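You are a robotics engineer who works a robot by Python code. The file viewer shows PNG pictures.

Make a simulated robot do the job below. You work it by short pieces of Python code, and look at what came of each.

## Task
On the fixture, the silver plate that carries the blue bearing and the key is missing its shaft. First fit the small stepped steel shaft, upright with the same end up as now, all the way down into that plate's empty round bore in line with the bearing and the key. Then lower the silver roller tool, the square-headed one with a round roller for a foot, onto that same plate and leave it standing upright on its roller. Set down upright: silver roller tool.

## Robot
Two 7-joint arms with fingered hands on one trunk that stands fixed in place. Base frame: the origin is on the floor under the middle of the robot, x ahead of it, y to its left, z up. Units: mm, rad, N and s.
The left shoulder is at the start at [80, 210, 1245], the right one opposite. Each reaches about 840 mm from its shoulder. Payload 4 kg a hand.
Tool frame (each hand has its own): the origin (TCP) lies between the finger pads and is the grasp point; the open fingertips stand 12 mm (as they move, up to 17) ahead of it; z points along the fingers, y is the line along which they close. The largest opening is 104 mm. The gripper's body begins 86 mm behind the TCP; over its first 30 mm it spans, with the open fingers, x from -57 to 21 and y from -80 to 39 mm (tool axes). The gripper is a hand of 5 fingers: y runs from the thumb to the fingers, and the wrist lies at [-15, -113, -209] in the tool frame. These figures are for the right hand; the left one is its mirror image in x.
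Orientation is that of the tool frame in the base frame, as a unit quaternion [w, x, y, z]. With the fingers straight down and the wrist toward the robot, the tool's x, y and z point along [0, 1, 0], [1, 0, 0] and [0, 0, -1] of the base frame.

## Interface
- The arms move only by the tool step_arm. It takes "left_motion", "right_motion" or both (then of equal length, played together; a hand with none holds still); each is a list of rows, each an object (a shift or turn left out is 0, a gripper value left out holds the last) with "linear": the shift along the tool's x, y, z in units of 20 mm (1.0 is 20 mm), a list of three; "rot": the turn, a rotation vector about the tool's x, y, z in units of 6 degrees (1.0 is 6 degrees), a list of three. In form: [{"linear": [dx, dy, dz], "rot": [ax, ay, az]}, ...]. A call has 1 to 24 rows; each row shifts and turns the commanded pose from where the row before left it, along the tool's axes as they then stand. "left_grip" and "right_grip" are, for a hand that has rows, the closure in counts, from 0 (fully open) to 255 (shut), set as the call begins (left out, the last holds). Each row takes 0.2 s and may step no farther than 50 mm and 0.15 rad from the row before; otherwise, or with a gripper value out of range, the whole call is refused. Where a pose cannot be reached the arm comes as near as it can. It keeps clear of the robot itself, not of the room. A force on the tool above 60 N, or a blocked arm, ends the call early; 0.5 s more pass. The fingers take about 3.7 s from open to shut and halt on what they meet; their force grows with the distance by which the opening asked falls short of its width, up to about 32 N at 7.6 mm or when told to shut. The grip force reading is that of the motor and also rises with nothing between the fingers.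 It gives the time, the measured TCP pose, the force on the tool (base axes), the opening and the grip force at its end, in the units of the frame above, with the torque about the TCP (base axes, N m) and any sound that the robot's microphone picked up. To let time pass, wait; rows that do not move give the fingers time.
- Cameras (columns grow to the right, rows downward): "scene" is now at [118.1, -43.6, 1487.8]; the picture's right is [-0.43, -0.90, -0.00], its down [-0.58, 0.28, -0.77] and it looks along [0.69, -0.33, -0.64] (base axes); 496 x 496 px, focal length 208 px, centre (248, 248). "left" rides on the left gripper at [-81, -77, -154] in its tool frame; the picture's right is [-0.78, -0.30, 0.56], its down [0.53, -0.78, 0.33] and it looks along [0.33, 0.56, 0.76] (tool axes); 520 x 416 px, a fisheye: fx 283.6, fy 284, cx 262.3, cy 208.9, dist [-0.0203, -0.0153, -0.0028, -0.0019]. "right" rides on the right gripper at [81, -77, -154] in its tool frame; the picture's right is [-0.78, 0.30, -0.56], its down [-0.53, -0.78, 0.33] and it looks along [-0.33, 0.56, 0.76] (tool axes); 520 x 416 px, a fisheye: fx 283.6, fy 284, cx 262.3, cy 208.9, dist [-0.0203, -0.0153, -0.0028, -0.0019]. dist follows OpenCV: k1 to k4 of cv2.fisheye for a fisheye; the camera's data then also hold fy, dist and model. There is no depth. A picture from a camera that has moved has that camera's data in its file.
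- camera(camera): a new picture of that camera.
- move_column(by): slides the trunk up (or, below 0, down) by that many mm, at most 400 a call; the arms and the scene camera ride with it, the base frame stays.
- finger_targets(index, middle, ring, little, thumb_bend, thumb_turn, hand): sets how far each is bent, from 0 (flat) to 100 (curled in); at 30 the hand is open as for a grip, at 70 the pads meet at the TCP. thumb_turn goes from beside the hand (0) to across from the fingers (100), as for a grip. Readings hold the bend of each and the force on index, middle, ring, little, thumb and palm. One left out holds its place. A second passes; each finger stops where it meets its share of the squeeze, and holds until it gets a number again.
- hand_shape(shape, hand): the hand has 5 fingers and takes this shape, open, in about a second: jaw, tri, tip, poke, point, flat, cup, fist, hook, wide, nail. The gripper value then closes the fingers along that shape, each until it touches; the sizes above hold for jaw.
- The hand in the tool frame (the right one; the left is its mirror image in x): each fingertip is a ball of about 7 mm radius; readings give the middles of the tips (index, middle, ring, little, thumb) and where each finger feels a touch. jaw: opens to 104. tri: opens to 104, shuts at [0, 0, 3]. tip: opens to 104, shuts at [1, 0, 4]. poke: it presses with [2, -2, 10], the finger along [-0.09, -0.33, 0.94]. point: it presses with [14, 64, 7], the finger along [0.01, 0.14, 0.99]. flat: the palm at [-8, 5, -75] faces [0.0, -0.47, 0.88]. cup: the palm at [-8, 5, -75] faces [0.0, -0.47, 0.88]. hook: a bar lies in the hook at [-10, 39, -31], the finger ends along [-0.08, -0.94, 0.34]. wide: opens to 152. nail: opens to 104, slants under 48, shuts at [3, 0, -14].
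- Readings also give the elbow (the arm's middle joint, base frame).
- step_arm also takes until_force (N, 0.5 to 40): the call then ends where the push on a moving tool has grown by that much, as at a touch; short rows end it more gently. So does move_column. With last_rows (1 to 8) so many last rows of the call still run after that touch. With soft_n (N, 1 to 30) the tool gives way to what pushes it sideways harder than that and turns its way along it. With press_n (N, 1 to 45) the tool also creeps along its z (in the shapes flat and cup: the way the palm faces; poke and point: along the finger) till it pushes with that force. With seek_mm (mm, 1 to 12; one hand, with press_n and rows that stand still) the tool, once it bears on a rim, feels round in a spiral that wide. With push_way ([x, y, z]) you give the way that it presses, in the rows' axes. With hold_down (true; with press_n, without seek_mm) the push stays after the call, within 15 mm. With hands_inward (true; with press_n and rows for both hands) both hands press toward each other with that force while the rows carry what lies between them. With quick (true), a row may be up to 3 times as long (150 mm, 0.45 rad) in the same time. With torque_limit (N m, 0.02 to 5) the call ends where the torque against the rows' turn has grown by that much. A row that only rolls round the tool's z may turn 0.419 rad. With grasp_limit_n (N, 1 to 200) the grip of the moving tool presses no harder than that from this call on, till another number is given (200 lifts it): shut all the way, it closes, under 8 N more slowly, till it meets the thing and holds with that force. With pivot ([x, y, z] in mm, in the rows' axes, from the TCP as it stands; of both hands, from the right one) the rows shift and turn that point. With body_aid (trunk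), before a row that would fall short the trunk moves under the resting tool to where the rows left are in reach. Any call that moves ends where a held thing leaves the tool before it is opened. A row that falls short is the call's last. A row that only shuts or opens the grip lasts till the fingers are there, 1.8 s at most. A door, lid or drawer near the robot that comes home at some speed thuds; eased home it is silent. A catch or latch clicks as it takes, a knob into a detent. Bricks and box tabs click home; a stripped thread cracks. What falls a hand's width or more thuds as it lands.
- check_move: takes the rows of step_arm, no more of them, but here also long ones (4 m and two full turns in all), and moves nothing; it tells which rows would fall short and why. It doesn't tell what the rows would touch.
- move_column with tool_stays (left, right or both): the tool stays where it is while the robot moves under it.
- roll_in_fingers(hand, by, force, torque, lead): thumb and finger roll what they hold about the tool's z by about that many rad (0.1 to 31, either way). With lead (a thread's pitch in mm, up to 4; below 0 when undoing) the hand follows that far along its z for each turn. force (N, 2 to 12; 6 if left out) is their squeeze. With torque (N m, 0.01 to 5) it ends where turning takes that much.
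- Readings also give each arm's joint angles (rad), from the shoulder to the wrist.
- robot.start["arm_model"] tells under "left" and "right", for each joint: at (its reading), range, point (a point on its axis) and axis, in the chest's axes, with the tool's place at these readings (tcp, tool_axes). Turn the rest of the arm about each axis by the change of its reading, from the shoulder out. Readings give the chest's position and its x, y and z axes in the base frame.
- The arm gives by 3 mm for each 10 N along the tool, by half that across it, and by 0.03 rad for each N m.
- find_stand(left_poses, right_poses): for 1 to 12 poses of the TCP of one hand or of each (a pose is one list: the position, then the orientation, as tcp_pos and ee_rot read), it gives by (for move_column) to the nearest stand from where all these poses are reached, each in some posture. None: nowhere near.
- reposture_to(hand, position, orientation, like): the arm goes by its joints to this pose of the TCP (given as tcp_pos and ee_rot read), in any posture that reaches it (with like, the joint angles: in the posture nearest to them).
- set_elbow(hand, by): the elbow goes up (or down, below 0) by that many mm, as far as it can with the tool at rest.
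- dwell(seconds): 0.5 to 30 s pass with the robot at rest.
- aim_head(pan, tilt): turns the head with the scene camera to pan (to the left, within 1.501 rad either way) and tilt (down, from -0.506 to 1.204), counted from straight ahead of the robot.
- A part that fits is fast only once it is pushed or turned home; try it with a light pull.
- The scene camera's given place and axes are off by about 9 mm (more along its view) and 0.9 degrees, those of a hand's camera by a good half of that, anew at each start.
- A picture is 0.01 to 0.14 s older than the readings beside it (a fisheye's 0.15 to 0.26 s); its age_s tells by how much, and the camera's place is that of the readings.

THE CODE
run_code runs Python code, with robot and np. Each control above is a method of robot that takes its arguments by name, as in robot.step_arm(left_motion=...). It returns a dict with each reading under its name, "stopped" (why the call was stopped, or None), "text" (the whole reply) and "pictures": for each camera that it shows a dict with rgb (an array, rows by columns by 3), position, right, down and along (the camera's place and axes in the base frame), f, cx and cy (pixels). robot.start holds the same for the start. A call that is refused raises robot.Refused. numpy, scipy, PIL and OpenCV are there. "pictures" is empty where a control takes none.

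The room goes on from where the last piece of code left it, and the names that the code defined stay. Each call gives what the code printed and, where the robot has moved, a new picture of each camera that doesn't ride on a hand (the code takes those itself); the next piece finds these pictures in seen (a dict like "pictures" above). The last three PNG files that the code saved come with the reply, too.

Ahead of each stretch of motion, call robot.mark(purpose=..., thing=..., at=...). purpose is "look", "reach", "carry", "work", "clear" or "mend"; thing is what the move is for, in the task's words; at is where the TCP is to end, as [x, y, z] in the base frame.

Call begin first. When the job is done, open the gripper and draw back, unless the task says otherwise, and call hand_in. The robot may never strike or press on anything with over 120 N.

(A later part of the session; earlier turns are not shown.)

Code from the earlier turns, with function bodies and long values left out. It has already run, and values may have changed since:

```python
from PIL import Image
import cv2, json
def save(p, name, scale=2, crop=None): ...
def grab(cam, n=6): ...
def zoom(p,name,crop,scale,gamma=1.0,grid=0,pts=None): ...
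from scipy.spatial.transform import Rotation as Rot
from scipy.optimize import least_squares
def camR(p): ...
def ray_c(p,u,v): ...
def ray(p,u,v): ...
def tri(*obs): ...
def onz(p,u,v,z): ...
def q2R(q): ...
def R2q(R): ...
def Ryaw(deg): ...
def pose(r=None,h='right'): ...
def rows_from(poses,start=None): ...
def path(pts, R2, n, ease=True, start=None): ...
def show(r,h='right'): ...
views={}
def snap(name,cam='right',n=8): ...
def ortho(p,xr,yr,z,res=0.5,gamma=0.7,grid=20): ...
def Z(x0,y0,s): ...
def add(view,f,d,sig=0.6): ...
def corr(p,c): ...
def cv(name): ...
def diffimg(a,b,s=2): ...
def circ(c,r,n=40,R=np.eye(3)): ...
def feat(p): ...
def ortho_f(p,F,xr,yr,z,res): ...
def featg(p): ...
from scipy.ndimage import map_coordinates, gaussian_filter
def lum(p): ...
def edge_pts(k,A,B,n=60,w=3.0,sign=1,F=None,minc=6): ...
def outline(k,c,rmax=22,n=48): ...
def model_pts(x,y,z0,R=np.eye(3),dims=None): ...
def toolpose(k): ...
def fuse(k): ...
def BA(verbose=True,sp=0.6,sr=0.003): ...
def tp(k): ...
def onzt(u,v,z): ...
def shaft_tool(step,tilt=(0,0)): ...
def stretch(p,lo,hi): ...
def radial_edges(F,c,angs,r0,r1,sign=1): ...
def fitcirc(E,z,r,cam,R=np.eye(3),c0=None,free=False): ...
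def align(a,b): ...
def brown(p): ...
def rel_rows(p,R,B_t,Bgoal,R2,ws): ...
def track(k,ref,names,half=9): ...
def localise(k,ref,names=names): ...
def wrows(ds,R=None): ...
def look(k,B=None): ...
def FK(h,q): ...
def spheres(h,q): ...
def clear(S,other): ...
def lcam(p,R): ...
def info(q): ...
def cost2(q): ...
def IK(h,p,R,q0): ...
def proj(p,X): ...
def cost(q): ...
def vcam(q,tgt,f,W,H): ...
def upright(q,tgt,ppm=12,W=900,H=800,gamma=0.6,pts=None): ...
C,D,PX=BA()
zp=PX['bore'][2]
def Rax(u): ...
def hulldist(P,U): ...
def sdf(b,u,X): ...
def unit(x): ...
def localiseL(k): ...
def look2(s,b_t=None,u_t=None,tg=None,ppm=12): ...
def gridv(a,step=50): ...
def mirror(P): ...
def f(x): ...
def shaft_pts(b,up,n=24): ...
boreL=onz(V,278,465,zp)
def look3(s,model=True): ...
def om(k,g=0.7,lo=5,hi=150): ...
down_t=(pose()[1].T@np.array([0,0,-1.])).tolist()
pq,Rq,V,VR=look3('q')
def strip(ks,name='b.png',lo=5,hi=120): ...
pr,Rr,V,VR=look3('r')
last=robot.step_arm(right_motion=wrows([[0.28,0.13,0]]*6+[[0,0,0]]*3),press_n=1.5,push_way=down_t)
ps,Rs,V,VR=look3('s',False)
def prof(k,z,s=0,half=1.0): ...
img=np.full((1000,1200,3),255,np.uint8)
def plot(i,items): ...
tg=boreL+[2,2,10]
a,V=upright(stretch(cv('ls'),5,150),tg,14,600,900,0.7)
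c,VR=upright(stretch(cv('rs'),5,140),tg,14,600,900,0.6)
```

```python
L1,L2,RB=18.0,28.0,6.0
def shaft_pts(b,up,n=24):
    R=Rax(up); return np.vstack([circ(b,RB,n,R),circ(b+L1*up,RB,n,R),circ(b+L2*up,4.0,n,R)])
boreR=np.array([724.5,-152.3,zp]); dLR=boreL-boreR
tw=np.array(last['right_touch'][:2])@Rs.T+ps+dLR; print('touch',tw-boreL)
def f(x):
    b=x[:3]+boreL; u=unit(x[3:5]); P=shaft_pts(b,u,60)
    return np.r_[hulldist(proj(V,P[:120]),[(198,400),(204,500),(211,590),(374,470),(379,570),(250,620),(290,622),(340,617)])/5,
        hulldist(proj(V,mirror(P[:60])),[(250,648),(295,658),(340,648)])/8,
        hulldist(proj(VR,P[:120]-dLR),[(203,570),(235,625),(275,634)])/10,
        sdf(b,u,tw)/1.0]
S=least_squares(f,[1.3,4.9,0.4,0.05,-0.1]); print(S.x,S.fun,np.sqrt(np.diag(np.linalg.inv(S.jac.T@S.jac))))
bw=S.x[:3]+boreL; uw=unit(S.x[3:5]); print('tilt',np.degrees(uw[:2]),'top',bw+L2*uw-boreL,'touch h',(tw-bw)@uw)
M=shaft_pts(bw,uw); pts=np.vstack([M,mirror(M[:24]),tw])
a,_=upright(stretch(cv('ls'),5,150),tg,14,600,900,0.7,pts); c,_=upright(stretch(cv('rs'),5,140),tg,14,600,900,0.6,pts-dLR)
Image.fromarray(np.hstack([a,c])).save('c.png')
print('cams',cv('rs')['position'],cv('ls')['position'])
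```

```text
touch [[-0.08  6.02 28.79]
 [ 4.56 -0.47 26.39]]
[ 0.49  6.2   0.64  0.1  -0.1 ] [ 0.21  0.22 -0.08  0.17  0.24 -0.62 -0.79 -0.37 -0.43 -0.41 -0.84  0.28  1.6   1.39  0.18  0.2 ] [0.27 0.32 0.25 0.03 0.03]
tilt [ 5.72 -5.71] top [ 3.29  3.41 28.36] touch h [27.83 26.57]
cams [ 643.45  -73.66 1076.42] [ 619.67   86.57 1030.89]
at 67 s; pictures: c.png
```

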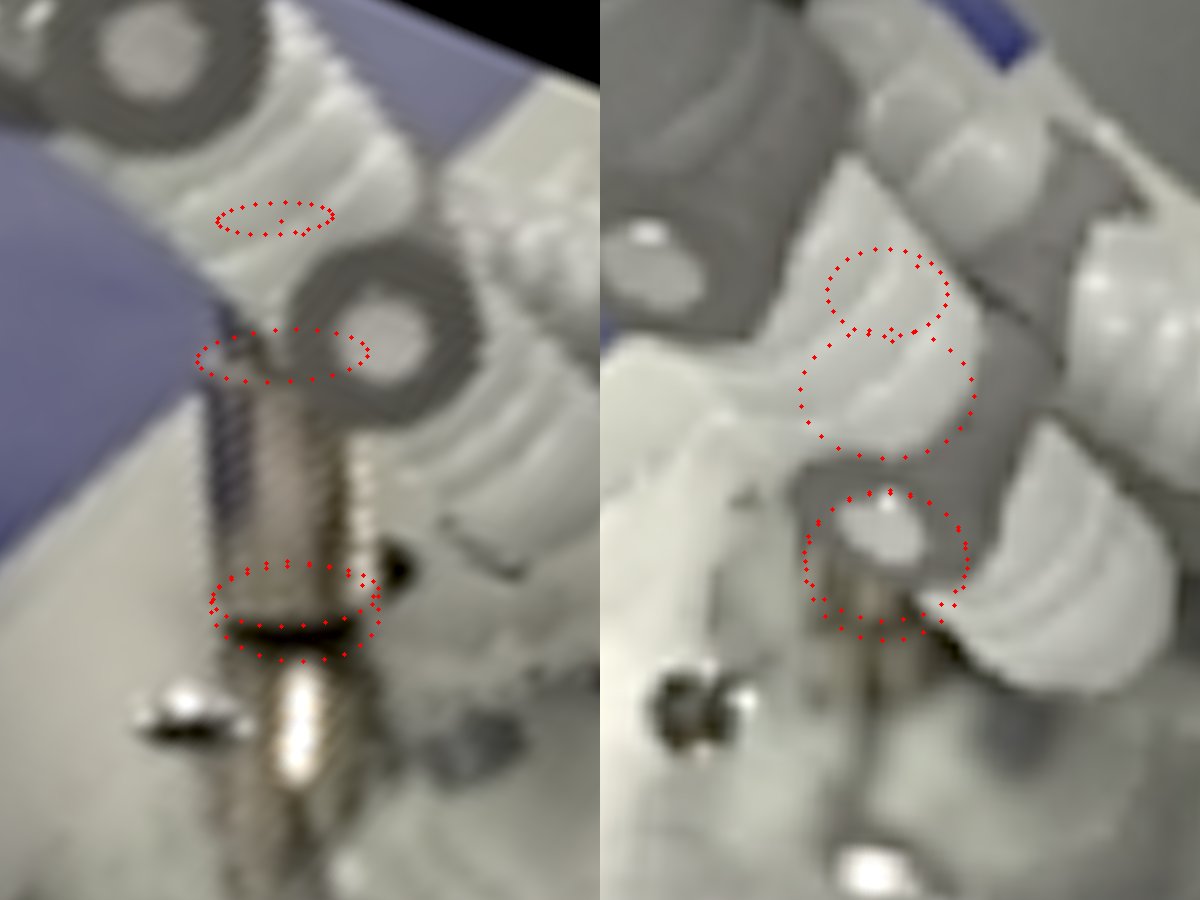

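```python
b_t=Rs.T@(bw-dLR-ps); u_t=Rs.T@uw
R2=align(uw,unit([0,-np.tan(np.radians(5))]))@Rs
rows,P=rel_rows(ps,Rs,b_t,boreR+[0,1.8,0.9],R2,[(s,min(1,3*s)) for s in (0.1,0.24,0.4,0.56,0.72,0.88,1)])
down_t=(R2.T@np.array([0,0,-1.])).tolist()
robot.mark(purpose='mend',thing='small stepped steel shaft',at=P[-1][0].round(1).tolist())
last=robot.step_arm(right_motion=rows+[{}]*2,press_n=1,push_way=down_t); show(last)
def look4(s):
    snap('r'+s,n=12); fuse('r'+s); localise('r'+s,'r9'); snap('l'+s,'left',n=20); localiseL('l'+s)
    p,R=tp('r'+s); print('tool',p,'model base',p+R@b_t-boreR,np.degrees((R@u_t)[:2]))
    print('tips',np.array(last['right_fingertips'])[[0,1,4]]@R.T+p-boreR)
    T=[t for t in last.get('right_touch',[]) if t is not None]
    if T: print('touch',np.array(T)@R.T+p-boreR)
    pts=np.vstack([circ([0,0,0],6.0,20),circ([0,0,L1],6.0,12),circ([0,0,L2],4.0,12)]); tg=np.array([0,0,10])
    a,V=upright(stretch(cv('l'+s),5,140),boreL+tg,16,450,900,0.7,boreL+pts); b_,_=upright(brown(cv('l'+s)),boreL+tg,16,450,900,1); c,VR=upright(stretch(cv('r'+s),5,140),boreR+tg,16,450,900,0.7,boreR+pts)
    Image.fromarray(np.hstack([gridv(a),b_,gridv(c)])).save('c.png'); return p,R,V,VR
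pt_,Rt_,V,VR=look4('t')
```

```text
stopped None t 69.4
  right_tcp_pos [707.1, -159.3, 908.1]
  right_ee_rot [0.007, 0.623, 0.778, -0.082]
  right_ft_force [1.1, 0.2, -0.3]
  right_mean force [-0.07, 0.15, -0.31]
  right_wrist_torque [-0.02, 0.0, 0.02]
  right_grip_width 4.8
  right_grasp_force 0.0
  right_shape fingers
  right_bend [72.0, 73.0, 100.0, 100.0, 62.0, 100.0]
  right_finger forces [0.0, 0.0, 0.0, 0.1, 0.0, 0.0]
  right_fingertips [[7.5, -1.6, 2.0], [-10.1, -2.5, 1.3], [-24.5, -3.8, -64.8], [-36.9, -4.5, -70.2], [-1.7, -18.0, 2.8]]
  right_joint angles [0.216, 1.147, -0.958, 0.707, 0.665, -1.086, 0.127]
  right_elbow [339.3, -284.4, 1110.1]
  right joints allow a turn about the tool's z of [1.047, -0.698]
  chest position [4.1, -1.0, 1244.1]
localise {'hs': [0.89, 0.5, 0.75], 'hr1': [0.85, 0.0, 0.75], 'lh1': [0.84, -0.5, 1.5], 'lh2': [0.95, 0.25, 1.0], 'fh1': [0.89, -0.25, 0.25], 'fh2': [0.94, -0.75, 1.0], 'fh3': [0.89, 0.0, 0.5]} [0.1  0.58 1.05] [-0.04  0.05 -0.09] 0.828925850326743
tool [ 707.23 -159.55  906.6 ] model base [-1.58  1.71 -0.7 ] [ 0.47 -4.98]
tips [[-20.71  -0.61  13.02]
 [-17.53 -17.73  15.81]
 [-34.6  -13.11  15.26]]
at 69 s; pictures: scene, c.png
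```

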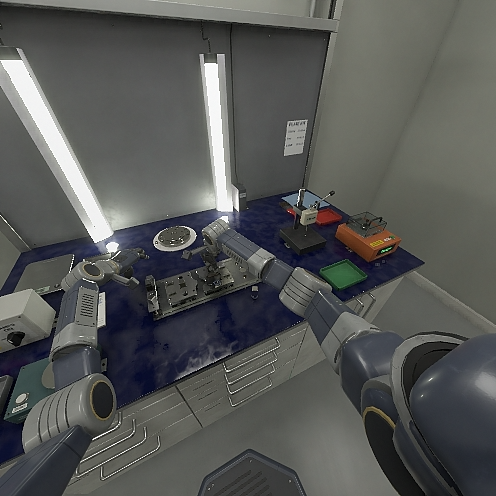

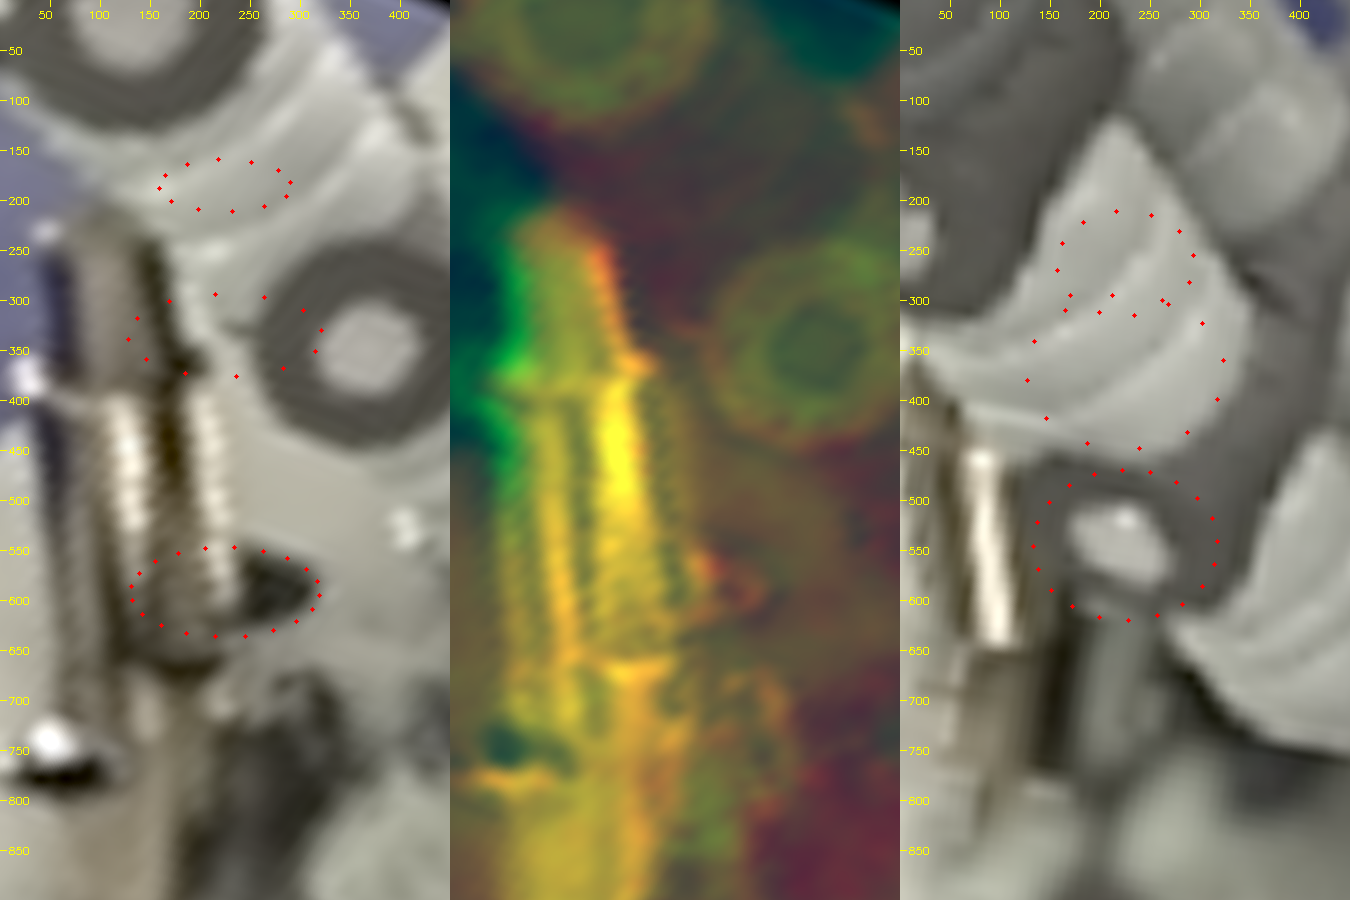

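```python
snap('lu','left',n=20); localiseL('lu'); snap('ru',n=12); fuse('ru'); D['ru']=D['rt']
tg=boreL+[3,5,12]
a,V=upright(stretch(cv('lu'),5,150),tg,14,600,900,0.7); c,VR=upright(stretch(cv('ru'),5,140),tg-dLR,14,600,900,0.6)
Image.fromarray(np.hstack([gridv(a),gridv(c)])).save('c.png')
print(np.abs(views['lu']['rgb']-views['lt']['rgb'])[10:50,430:460].mean())
zoom(views['ru'],'a.png',(150,150,350,340),5,0.6,10)
```

```text
1.8990058479532166
at 69 s; pictures: c.png, a.png
```

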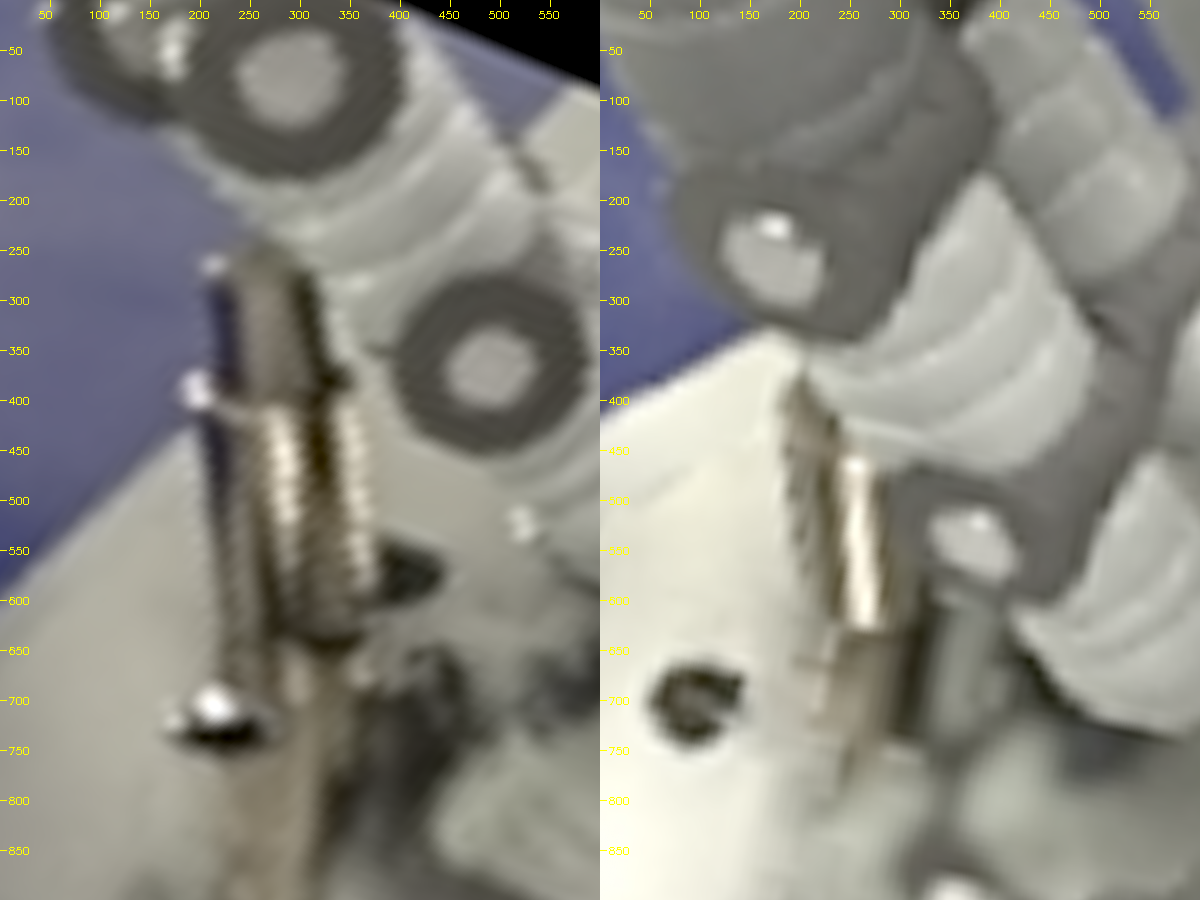

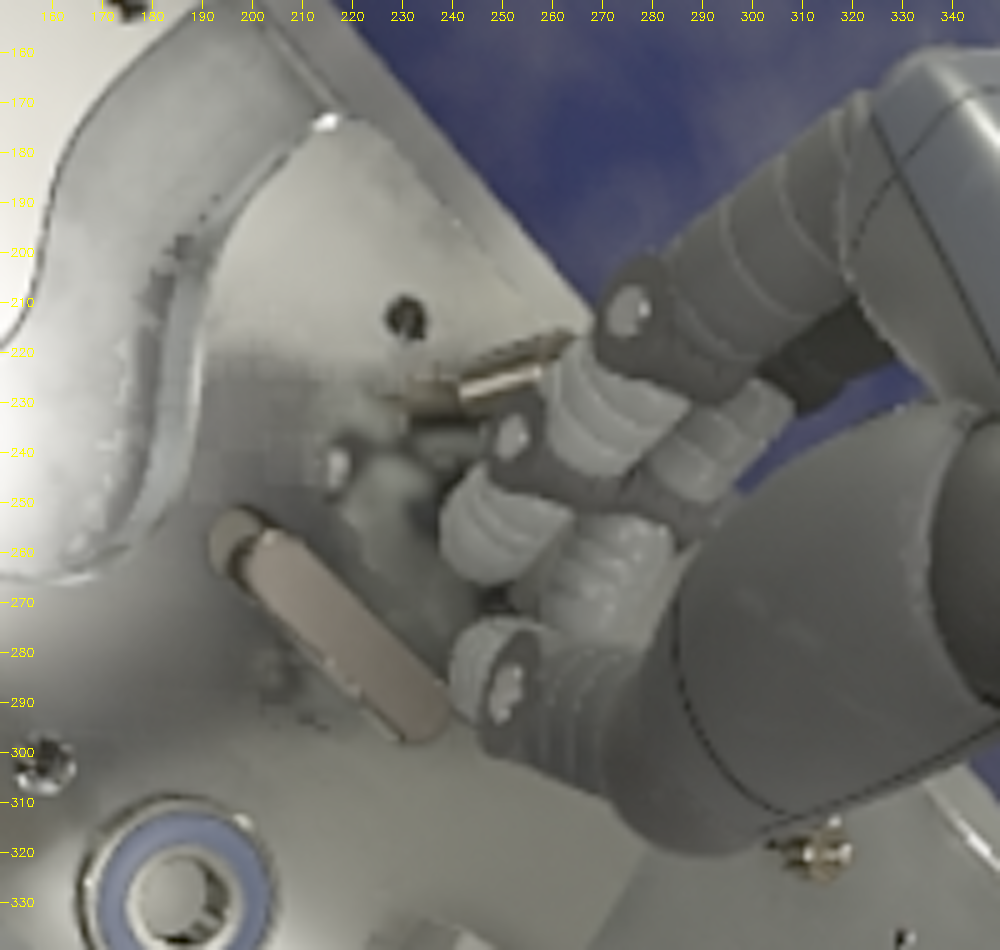

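```python
p,R=pt_,Rt_; Rg=Ryaw(12); rv=Rot.from_matrix(R.T@Rg).as_rotvec()
goal=boreR+[1.5,7.2,46]
W=[(p+[-0.7,-0.7,0.9],0),(p+[-1.6,-1.6,2.2],0),(p+[-2.6,-2.6,4.5],0),(p+[-3,-3,10],0.08),(p+[-2,-2,18],0.3),(p+[2,1,25],0.55),(p+[9,6,29],0.8),(goal+[-3,-2.5,0],0.95),(goal,1)]
rows=rows_from([(a,R@Rot.from_rotvec(rv*s).as_matrix()) for a,s in W],start=(p,R))
robot.mark(purpose='mend',thing='small stepped steel shaft',at=goal.round(1).tolist())
last=robot.step_arm(right_motion=rows); show(last)
snap('lv','left',n=20); localiseL('lv'); snap('rv',n=16); fuse('rv'); localise('rv','r9'); pv,Rv=tp('rv'); print(pv-boreR)
tg=boreL+[2,5,14]
a,V=upright(stretch(cv('lv'),5,150),tg,16,600,900,0.7); c,VR=upright(stretch(cv('rv'),5,160),tg-dLR,16,600,900,0.6)
Image.fromarray(np.hstack([gridv(a),gridv(c)])).save('c.png')
```

```text
stopped None t 71.5
  right_tcp_pos [726.0, -143.0, 937.9]
  right_ee_rot [-0.001, 0.631, 0.775, 0.002]
  right_ft_force [0.1, 0.5, 0.4]
  right_wrist_torque [-0.05, -0.02, 0.0]
  right_grip_width 4.8
  right_grasp_force 0.0
  right_shape fingers
  right_bend [72.0, 73.0, 100.0, 100.0, 62.0, 100.0]
  right_finger forces [0.1, 0.0, 0.0, 0.0, 0.0, 0.0]
  right_fingertips [[7.5, -1.6, 2.0], [-10.1, -2.5, 1.3], [-24.5, -3.8, -64.8], [-36.9, -4.5, -70.2], [-1.7, -18.0, 2.8]]
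  right_joint angles [0.241, 1.14, -0.887, 0.757, 0.702, -1.014, 0.138]
  right_elbow [335.7, -290.8, 1109.7]
  right joints allow a turn about the tool's z of [1.222, -0.698]
  chest position [4.2, -1.0, 1244.1]
localise {'hs': [0.89, 2.0, 3.75], 'hs2': [0.61, 5.0, 5.0], 'hr1': [0.86, 2.25, 3.75], 'lh1': [0.87, 2.0, 3.75], 'lh2': [0.98, 2.25, 3.25], 'fh1': [0.88, 1.25, 4.5], 'fh2': [0.97, 0.75, 4.5], 'fh3': [0.84, 1.25, 4.0]} [ 0.86  3.41 -0.66] [-0.02  0.1  -0.24] 3.1570028063601243
[-0.19  6.43 46.54]
at 72 s; pictures: scene, c.png
```

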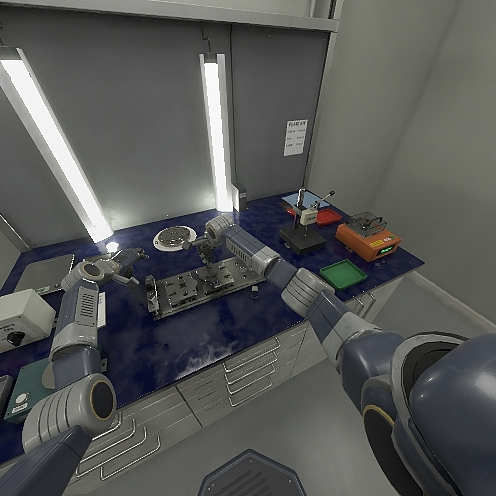

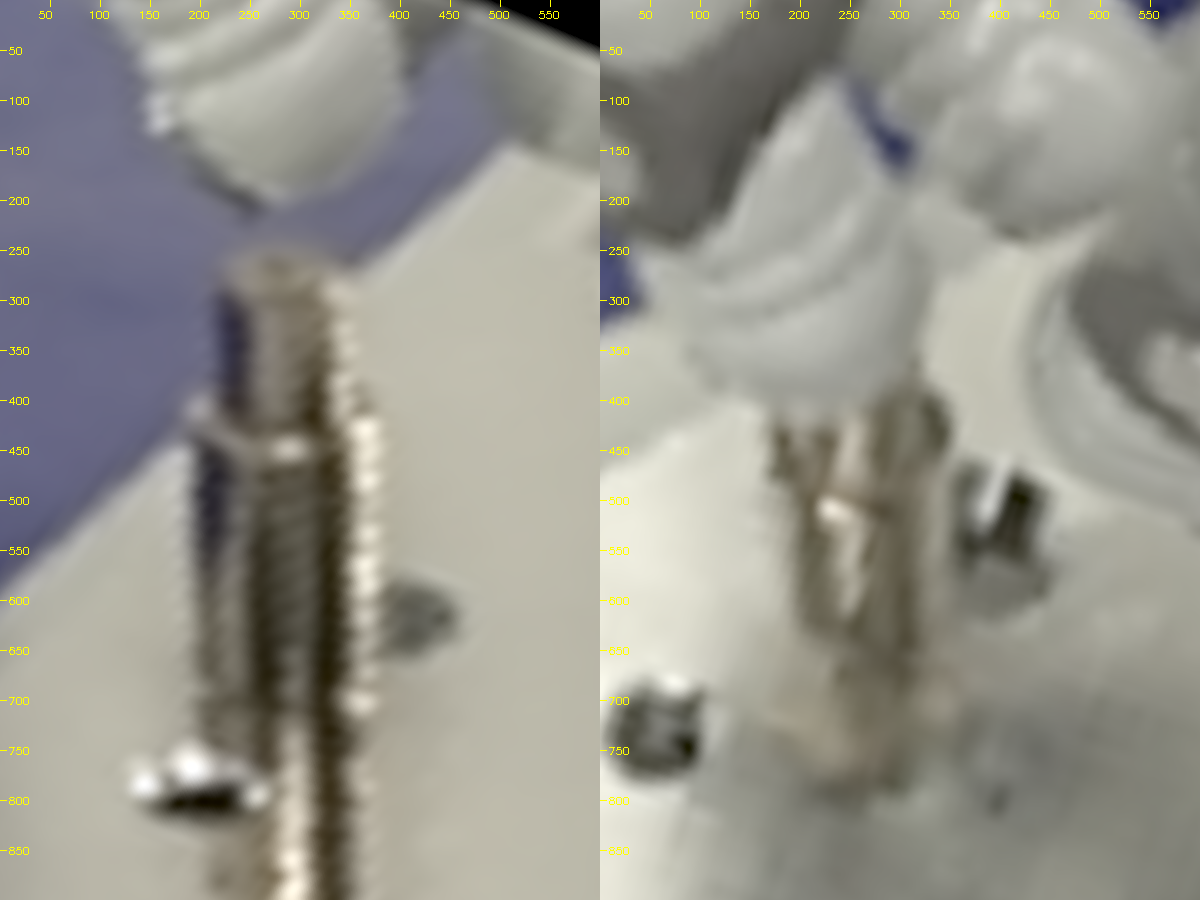

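```python
last=robot.hand_shape(shape='tip',hand='right'); show(last)
def localise(k,ref,names=names):
    D[k]=np.zeros(6); q=corr(views[k],C[0])
    for it in range(2):
        t=track(k,ref,names); t={n:v for n,v in t.items() if max(abs(v[3]),abs(v[4]))<4.9}
        X=np.array([PX[n] for n in t]); U=np.array([t[n][:2] for n in t])
        S=least_squares(lambda d:np.r_[((proj(corr(q,d),X)-U)/0.3).ravel(),d/np.array([1.2]*3+[.004]*3)],D[k],x_scale=[1,1,1,.003,.003,.003],loss='soft_l1'); D[k]=S.x
    print('localise',list(t),S.x[:3],np.degrees(S.x[3:]),np.std(S.fun).round(2)); return t
snap('lw','left',n=20); localiseL('lw'); snap('rw',n=20); fuse('rw'); localise('rw','r9'); pw,Rw=tp('rw'); print(pw-boreR)
a,V=upright(stretch(cv('lw'),5,150),tg,16,600,900,0.7,circ(boreL,6,20)); c,VR=upright(stretch(cv('rw'),5,160),tg-dLR,16,600,900,0.7,circ(boreR,6,20))
Image.fromarray(np.hstack([gridv(a),gridv(c)])).save('c.png')
zoom(views['rw'],'a.png',(0,0,520,416),2,0.7,20)
```

```text
stopped None t 72.4
  right_tcp_pos [726.0, -143.5, 938.2]
  right_ee_rot [0.0, 0.631, 0.775, 0.002]
  right_ft_force [-0.5, -0.1, 0.8]
  right_wrist_torque [0.0, 0.02, -0.03]
  right_grip_width 95.9
  right_grasp_force 0.0
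  right_shape tip
  right_bend [33.0, 91.0, 98.0, 99.0, 33.0, 98.0]
  right_finger forces [0.0, 0.0, 0.0, 0.0, 0.0, 0.0]
  right_fingertips [[1.8, 54.0, 4.6], [-8.8, -6.3, -43.7], [-25.3, -6.8, -59.8], [-37.6, -8.7, -64.6], [0.0, -56.2, 2.0]]
  right_joint angles [0.243, 1.14, -0.887, 0.759, 0.7, -1.014, 0.14]
  right_elbow [335.7, -290.8, 1109.7]
  chest position [4.2, -1.0, 1244.1]
localise ['hs', 'hr1', 'lh1', 'lh2', 'fh1', 'fh2', 'fh3'] [0.44 1.13 1.28] [ 0.04 -0.01 -0.13] 0.6
[ 2.25  7.89 45.67]
at 73 s; pictures: scene, c.png, a.png
```

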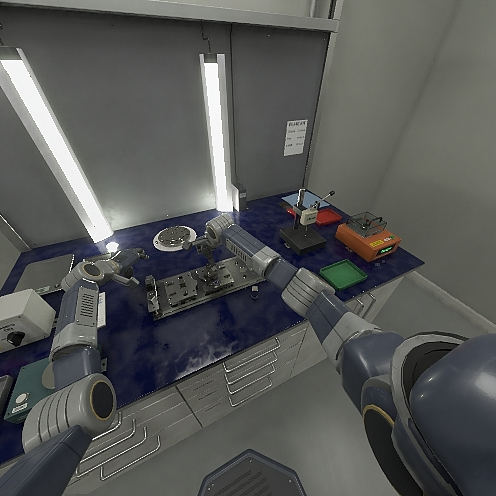

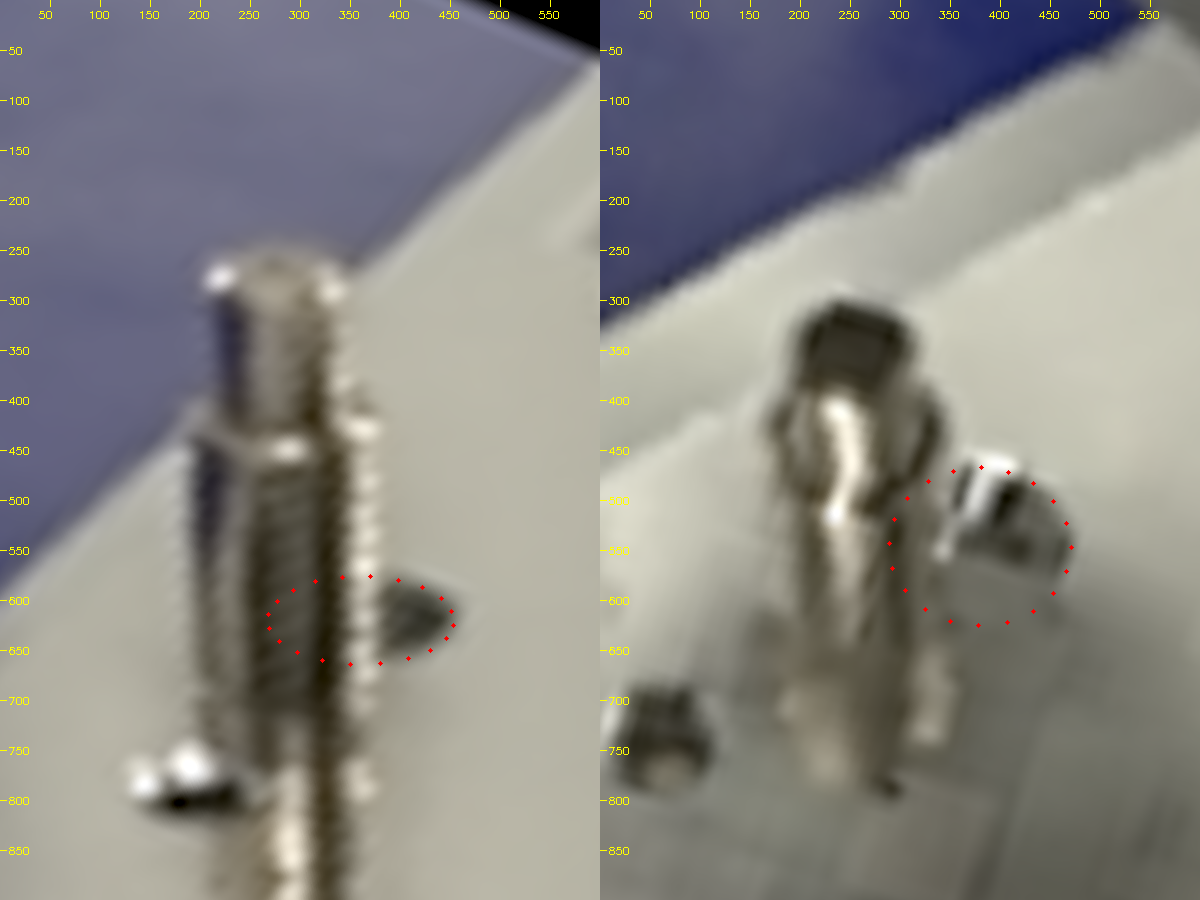

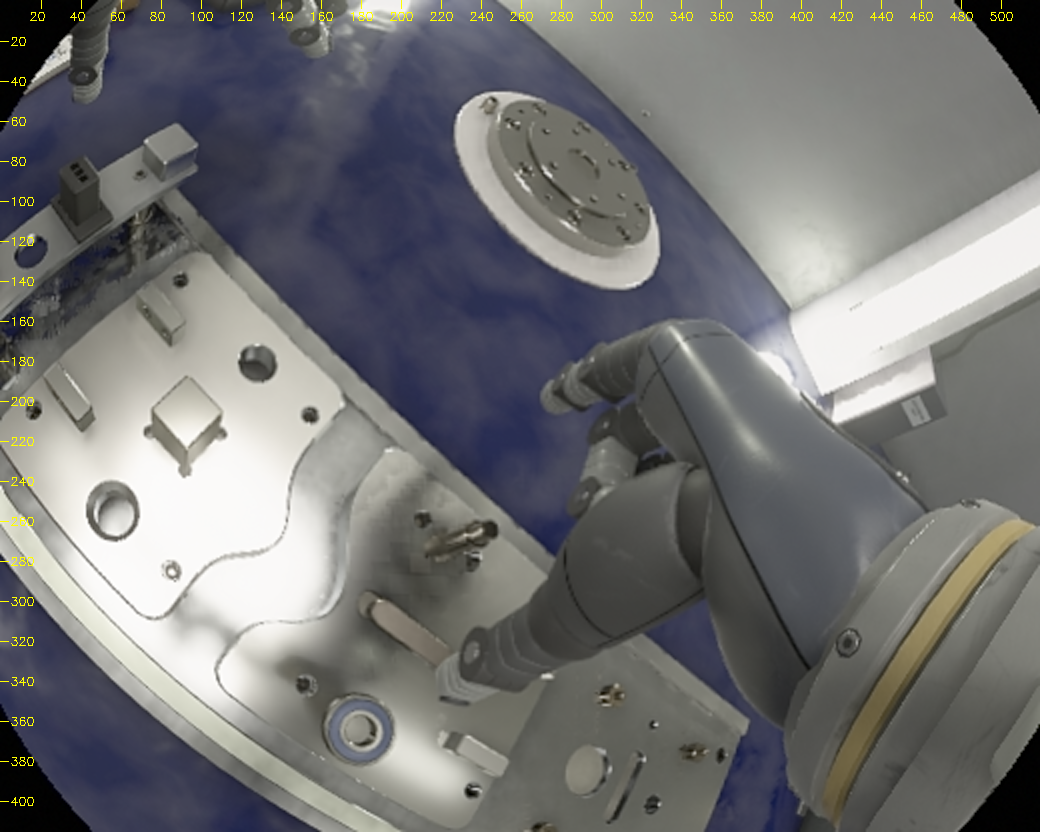

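```python
def shiftcam(q,d): q=dict(q); q['position']=q['position']+d; return q
VLr=shiftcam(V,-dLR)
top,e=tri((VLr,278,278),(VR,252,352)); stp,e2=tri((VLr,283,415),(VR,256,437)); print(top-boreR,e,stp-boreR,e2)
sh=np.r_[(top[:2]+stp[:2])/2,zp]
grip_t=np.array([0.7,0,3.5])
goal=sh+[0,0,23.5]-Rw@grip_t; print(goal-pw)
rows=rows_from(path([goal+[0,0,10],goal],Rw,11,start=(pw,Rw)),start=(pw,Rw))+[{}]*2
robot.mark(purpose='mend',thing='small stepped steel shaft',at=goal.round(1).tolist())
last=robot.step_arm(right_motion=rows,right_grip=190); show(last)
def look5(s,tgo=(1,4,14),ppm=14,extra=None):
    snap('r'+s,n=14); fuse('r'+s); localise('r'+s,'r9'); snap('l'+s,'left',n=18); localiseL('l'+s)
    p,R=tp('r'+s); tips=np.array(last['right_fingertips'])[[0,4]]@R.T+p; print('tool',p-boreR,'tips',tips-boreR)
    T=[t for t in last.get('right_touch',[]) if t is not None]
    if T: print('touch',np.array(T)@R.T+p-boreR)
    pts=np.vstack([circ(boreR,6.0,20),tips]+([extra(p,R)] if extra else [])); tg=boreR+tgo
    ql=shiftcam(cv('l'+s),-dLR)
    a,V=upright(stretch(ql,5,150),tg,ppm,650,850,0.7,pts); c,VR=upright(stretch(cv('r'+s),5,150),tg,ppm,650,850,0.7,pts)
    Image.fromarray(np.hstack([gridv(a),gridv(c)])).save('c.png'); return p,R,V,VR
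px_,Rx_,V,VR=look5('x',extra=lambda p,R:shaft_pts(sh,np.array([0,0,1.]),12))
print('stub in tool',Rx_.T@(sh+[0,0,23.5]-px_))
```

```text
[ 2.36  7.98 27.03] [0.27 0.27] [ 2.04  8.02 17.88] [0.29 0.29]
[  0.08  -0.57 -18.66]
stopped None t 77.3
  right_tcp_pos [727.8, -146.1, 920.7]
  right_ee_rot [0.0, 0.631, 0.775, 0.002]
  right_ft_force [0.6, -0.3, -0.8]
  right_mean force [-0.18, -0.44, -0.29]
  right_wrist_torque [0.0, 0.02, 0.02]
  right_grip_width 26.7
  right_grasp_force 0.0
  right_shape tip
  right_bend [60.0, 93.0, 95.0, 96.0, 60.0, 100.0]
  right_finger forces [0.0, 0.0, 0.0, 0.0, 0.0, 0.0]
  right_fingertips [[0.5, 20.3, 4.3], [-8.1, -3.1, -46.5], [-25.8, -7.2, -55.3], [-36.5, -7.9, -62.2], [0.1, -20.5, 3.3]]
  right_joint angles [0.237, 1.115, -0.887, 0.733, 0.693, -0.974, 0.126]
  right_elbow [333.7, -287.5, 1100.8]
  right joints allow a turn about the tool's z of [1.047, -0.698]
  chest position [4.1, -1.1, 1244.1]
localise ['hs', 'hr1', 'lh1', 'lh2', 'fh1', 'fh2', 'fh3'] [-0.25  2.04  0.56] [0.07 0.01 0.01] 0.65
tool [ 2.22  6.04 27.8 ] tips [[ 22.01  10.7   23.61]
 [-17.84   1.93  24.39]]
stub in tool [1.92 0.36 4.31]
at 77 s; pictures: scene, c.png
```

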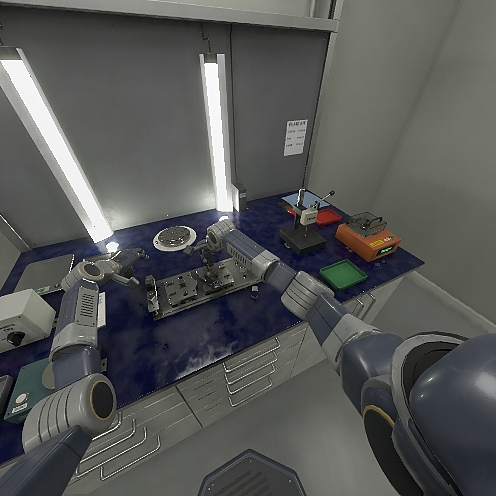

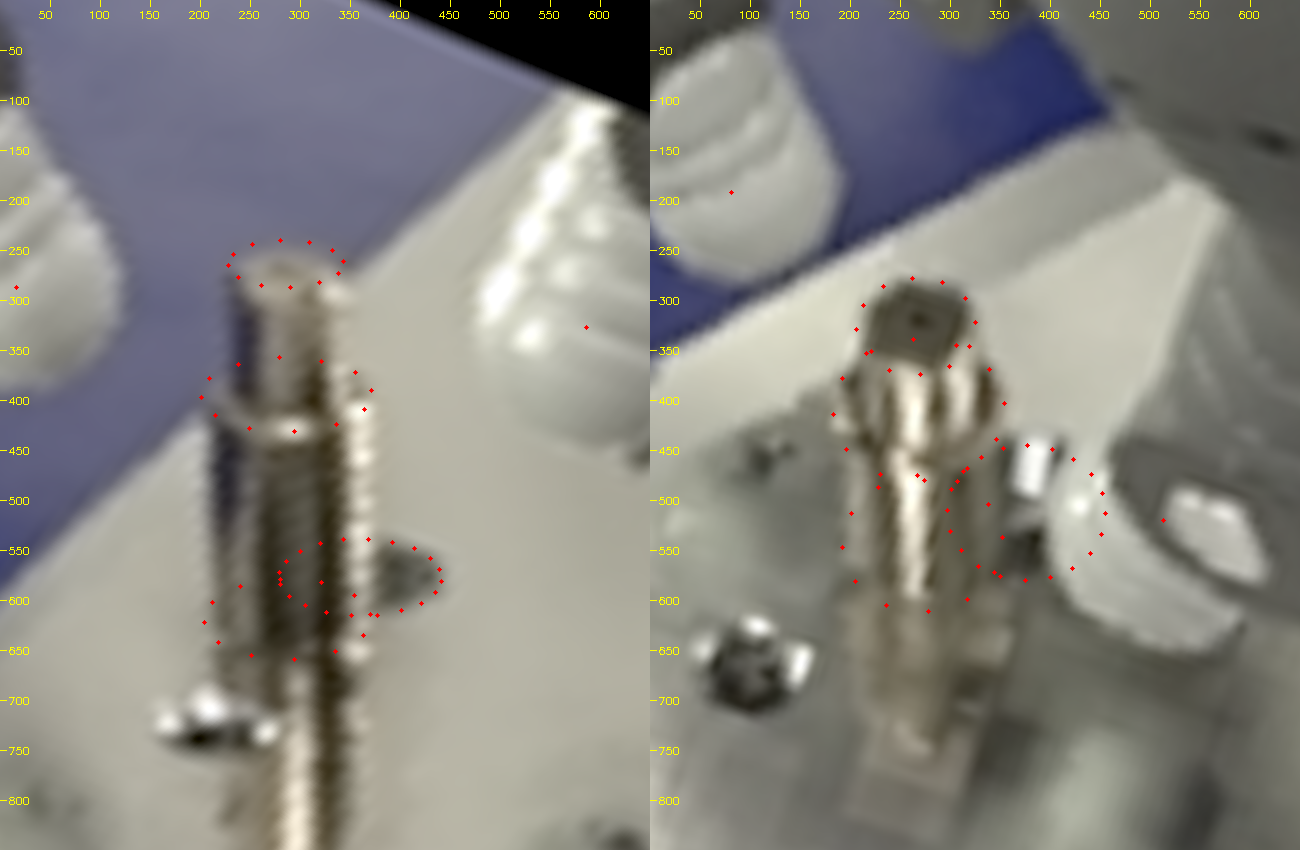

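```python
L1,L2=17.7,27.1
ix,e=tri((V,32,301),(VR,90,193)); th,e2=tri((V,583,335),(VR,513,532)); tp_,e3=tri((V,287,275),(VR,266,327))
print(Rx_.T@(ix-px_),e,Rx_.T@(th-px_),e2,Rx_.T@(tp_-px_),e3, ix[2]-zp,th[2]-zp,tp_[2]-zp)
```

```text
[-0.32 19.85  5.4 ] [0.49 0.49] [  0.48 -20.63   3.83] [0.3 0.3] [1.59 0.52 0.74] [0.21 0.21] 22.512365526570193 23.86352732868295 27.06152169564041
at 77 s; pictures: none, as the robot has not moved
```

```python
d=np.array([1.3,0.6,0.5])
last=robot.step_arm(right_motion=[{'linear':(d*w/20).tolist()} for w in (0.5,0.5,0,0)],right_grip=219); show(last)
py_,Ry_,V,VR=look5('y',extra=lambda p,R:shaft_pts(sh,np.array([0,0,1.]),12))
print('stub in tool',Ry_.T@(sh+[0,0,23]-py_))
```

```text
stopped None t 78.7
  right_tcp_pos [726.3, -143.7, 918.4]
  right_ee_rot [0.0, 0.631, 0.775, 0.002]
  right_ft_force [-0.3, -0.4, -0.2]
  right_mean force [0.03, -0.07, 0.33]
  right_wrist_torque [0.0, 0.02, -0.02]
  right_grip_width 15.7
  right_grasp_force 0.1
  right_shape tip
  right_bend [64.0, 93.0, 95.0, 96.0, 64.0, 100.0]
  right_finger forces [0.0, 0.0, 0.0, 0.1, 0.0, 0.0]
  right_fingertips [[0.8, 14.5, 4.4], [-8.1, -3.1, -46.5], [-25.8, -7.2, -55.3], [-37.3, -8.8, -60.8], [0.3, -16.2, 2.5]]
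  right_joint angles [0.236, 1.11, -0.888, 0.737, 0.689, -0.972, 0.131]
  right_elbow [330.8, -286.5, 1099.4]
  right joints allow a turn about the tool's z of [1.047, -0.698]
  chest position [4.2, -1.0, 1244.1]
localise ['hs', 'hr1', 'lh1', 'lh2', 'fh1', 'fh2', 'fh3'] [0.12 1.73 1.04] [-0.02  0.06 -0.02] 0.53
tool [ 1.79  7.53 26.03] tips [[ 15.84  11.29  21.71]
 [-14.11   4.51  23.44]]
stub in tool [0.37 0.48 3.03]
at 79 s; pictures: scene, c.png
```

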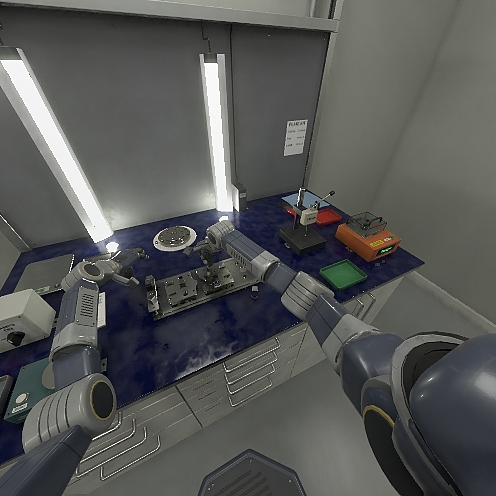

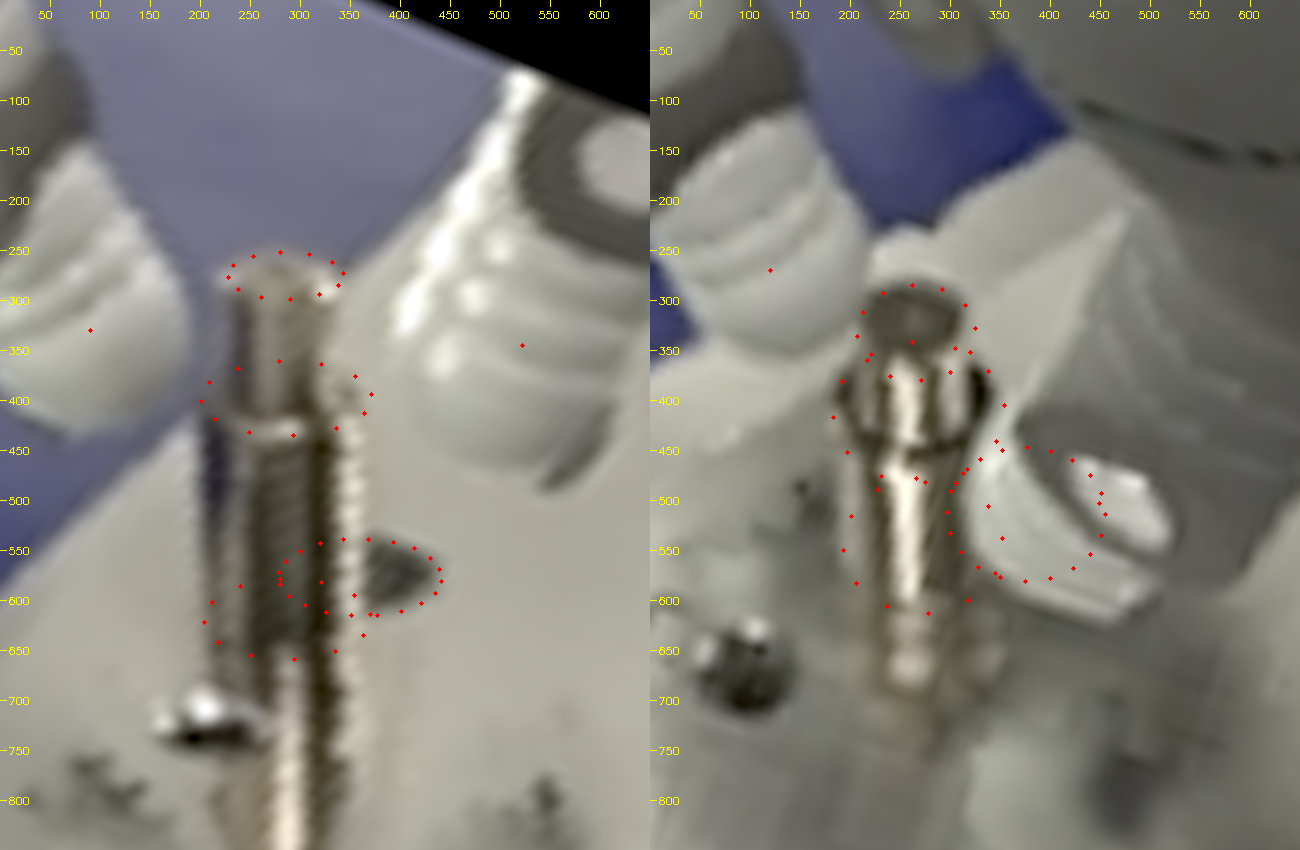

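```python
last=robot.step_arm(right_motion=[{}],right_grip=255,grasp_limit_n=7.5); show(last)
pz,Rz,V,VR=look5('z',extra=lambda p,R:shaft_pts(sh,np.array([0,0,1.]),12))
```

```text
stopped None t 79.8
  right_tcp_pos [726.2, -143.8, 918.9]
  right_ee_rot [0.001, 0.631, 0.776, 0.002]
  right_ft_force [-0.5, 0.7, 1.4]
  right_mean force [-0.07, -0.05, 0.64]
  right_wrist_torque [-0.02, -0.01, -0.02]
  right_grip_width 5.9
  right_grasp_force 5.5
  right_shape tip
  right_bend [68.0, 95.0, 97.0, 98.0, 68.0, 100.0]
  right_finger forces [4.3, 0.0, 0.1, 0.1, 4.3, 0.0]
  right_fingertips [[0.7, 9.2, 4.4], [-8.5, -2.3, -51.1], [-24.7, -6.6, -59.2], [-36.1, -7.8, -65.1], [0.5, -9.8, 3.4]]
  right_touch [[0.6, 4.7, 6.0], None, None, None, [0.0, -5.0, 5.0]]
  right_joint angles [0.236, 1.11, -0.887, 0.737, 0.689, -0.972, 0.131]
  right_elbow [335.0, -288.2, 1098.9]
  right joints allow a turn about the tool's z of [1.047, -0.698]
  chest position [4.0, -1.0, 1244.1]
localise ['hs', 'hr1', 'lh1', 'lh2', 'fh1', 'fh2', 'fh3'] [-0.51  1.73  0.64] [ 0.01  0.08 -0.01] 0.63
tool [ 1.29  7.99 26.55] tips [[10.18 10.56 22.21]
 [-8.38  6.47 23.08]]
touch [[ 5.81  9.54 20.58]
 [-3.57  6.97 21.51]]
at 80 s; pictures: scene, c.png
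```

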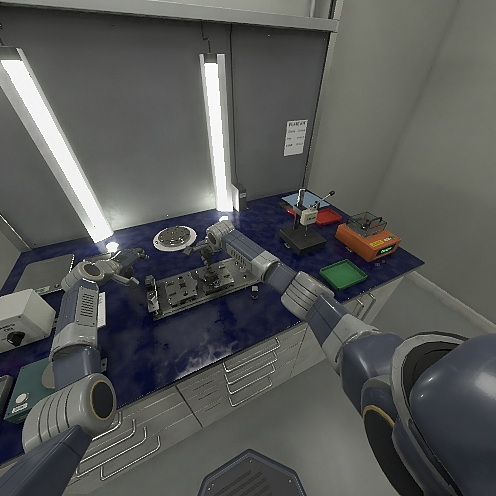

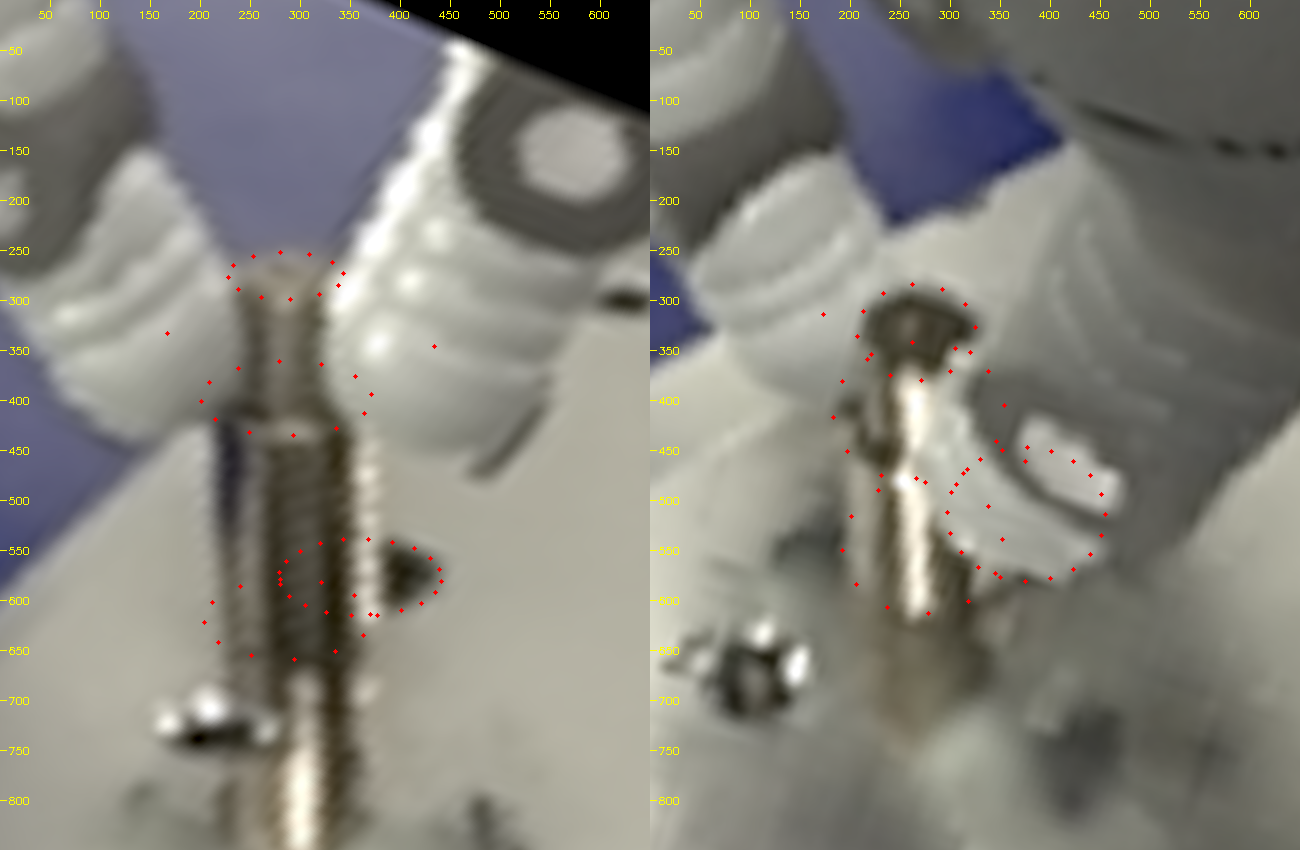

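```python
bw=boreR+[0.95,8.0,0]; uw=unit([0.022,0.005]); b_t=Rz.T@(bw-pz); u_t=Rz.T@uw
ed=-np.array([np.cos(np.radians(12)),np.sin(np.radians(12)),0])
R2=align(uw,unit(ed[:2]*np.tan(np.radians(4.5))))@Rz
rows,P=rel_rows(pz,Rz,b_t,boreR-1.6*ed+[0,0,2.6],R2,[(0,0.6),(0.2,1),(0.55,1),(0.85,1),(1,1)])
robot.mark(purpose='carry',thing='small stepped steel shaft',at=P[-1][0].round(1).tolist())
last=robot.step_arm(right_motion=rows,grasp_limit_n=10); show(last)
mod=lambda p,R:shaft_pts(p+R@b_t,R@u_t,12)
p1,R1,V,VR=look5('A',tgo=(0,0,10),ppm=18,extra=mod); print('base',p1+R1@b_t-boreR,np.degrees((R1@u_t)[:2]))
```

```text
stopped None t 81.3
  right_tcp_pos [725.7, -151.7, 921.5]
  right_ee_rot [0.034, 0.63, 0.774, 0.043]
  right_ft_force [0.0, -0.3, 0.2]
  right_wrist_torque [0.01, 0.03, -0.01]
  right_grip_width 3.7
  right_grasp_force 4.7
  right_shape tip
  right_bend [67.0, 100.0, 100.0, 100.0, 68.0, 100.0]
  right_finger forces [4.7, 0.0, 0.0, 0.0, 4.7, 0.1]
  right_fingertips [[2.6, 9.4, 3.7], [-8.3, -3.0, -57.3], [-24.8, -4.1, -63.3], [-36.5, -5.9, -70.3], [0.5, -9.8, 3.4]]
  right_touch [[0.7, 3.8, 4.6], None, None, None, [0.1, -5.3, 3.7]]
  right_joint angles [0.314, 1.033, -0.895, 0.874, 0.627, -0.904, 0.159]
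  right_elbow [313.5, -302.9, 1079.1]
  right joints allow a turn about the tool's z of [1.396, -0.873]
  chest position [4.1, -1.1, 1244.1]
localise ['hs', 'hs2', 'hr1', 'lh1', 'lh2', 'fh1', 'fh2', 'fh3'] [-0.37  0.13  1.04] [-0.09 -0.05 -0.08] 0.85
tool [ 1.05  0.86 29.23] tips [[10.05  5.4  26.54]
 [-8.24 -0.58 24.81]]
touch [[ 5.08  2.42 25.05]
 [-3.74 -0.05 24.99]]
base [3.29 1.41 2.78] [-4.31 -0.87]
at 81 s; pictures: scene, c.png
```

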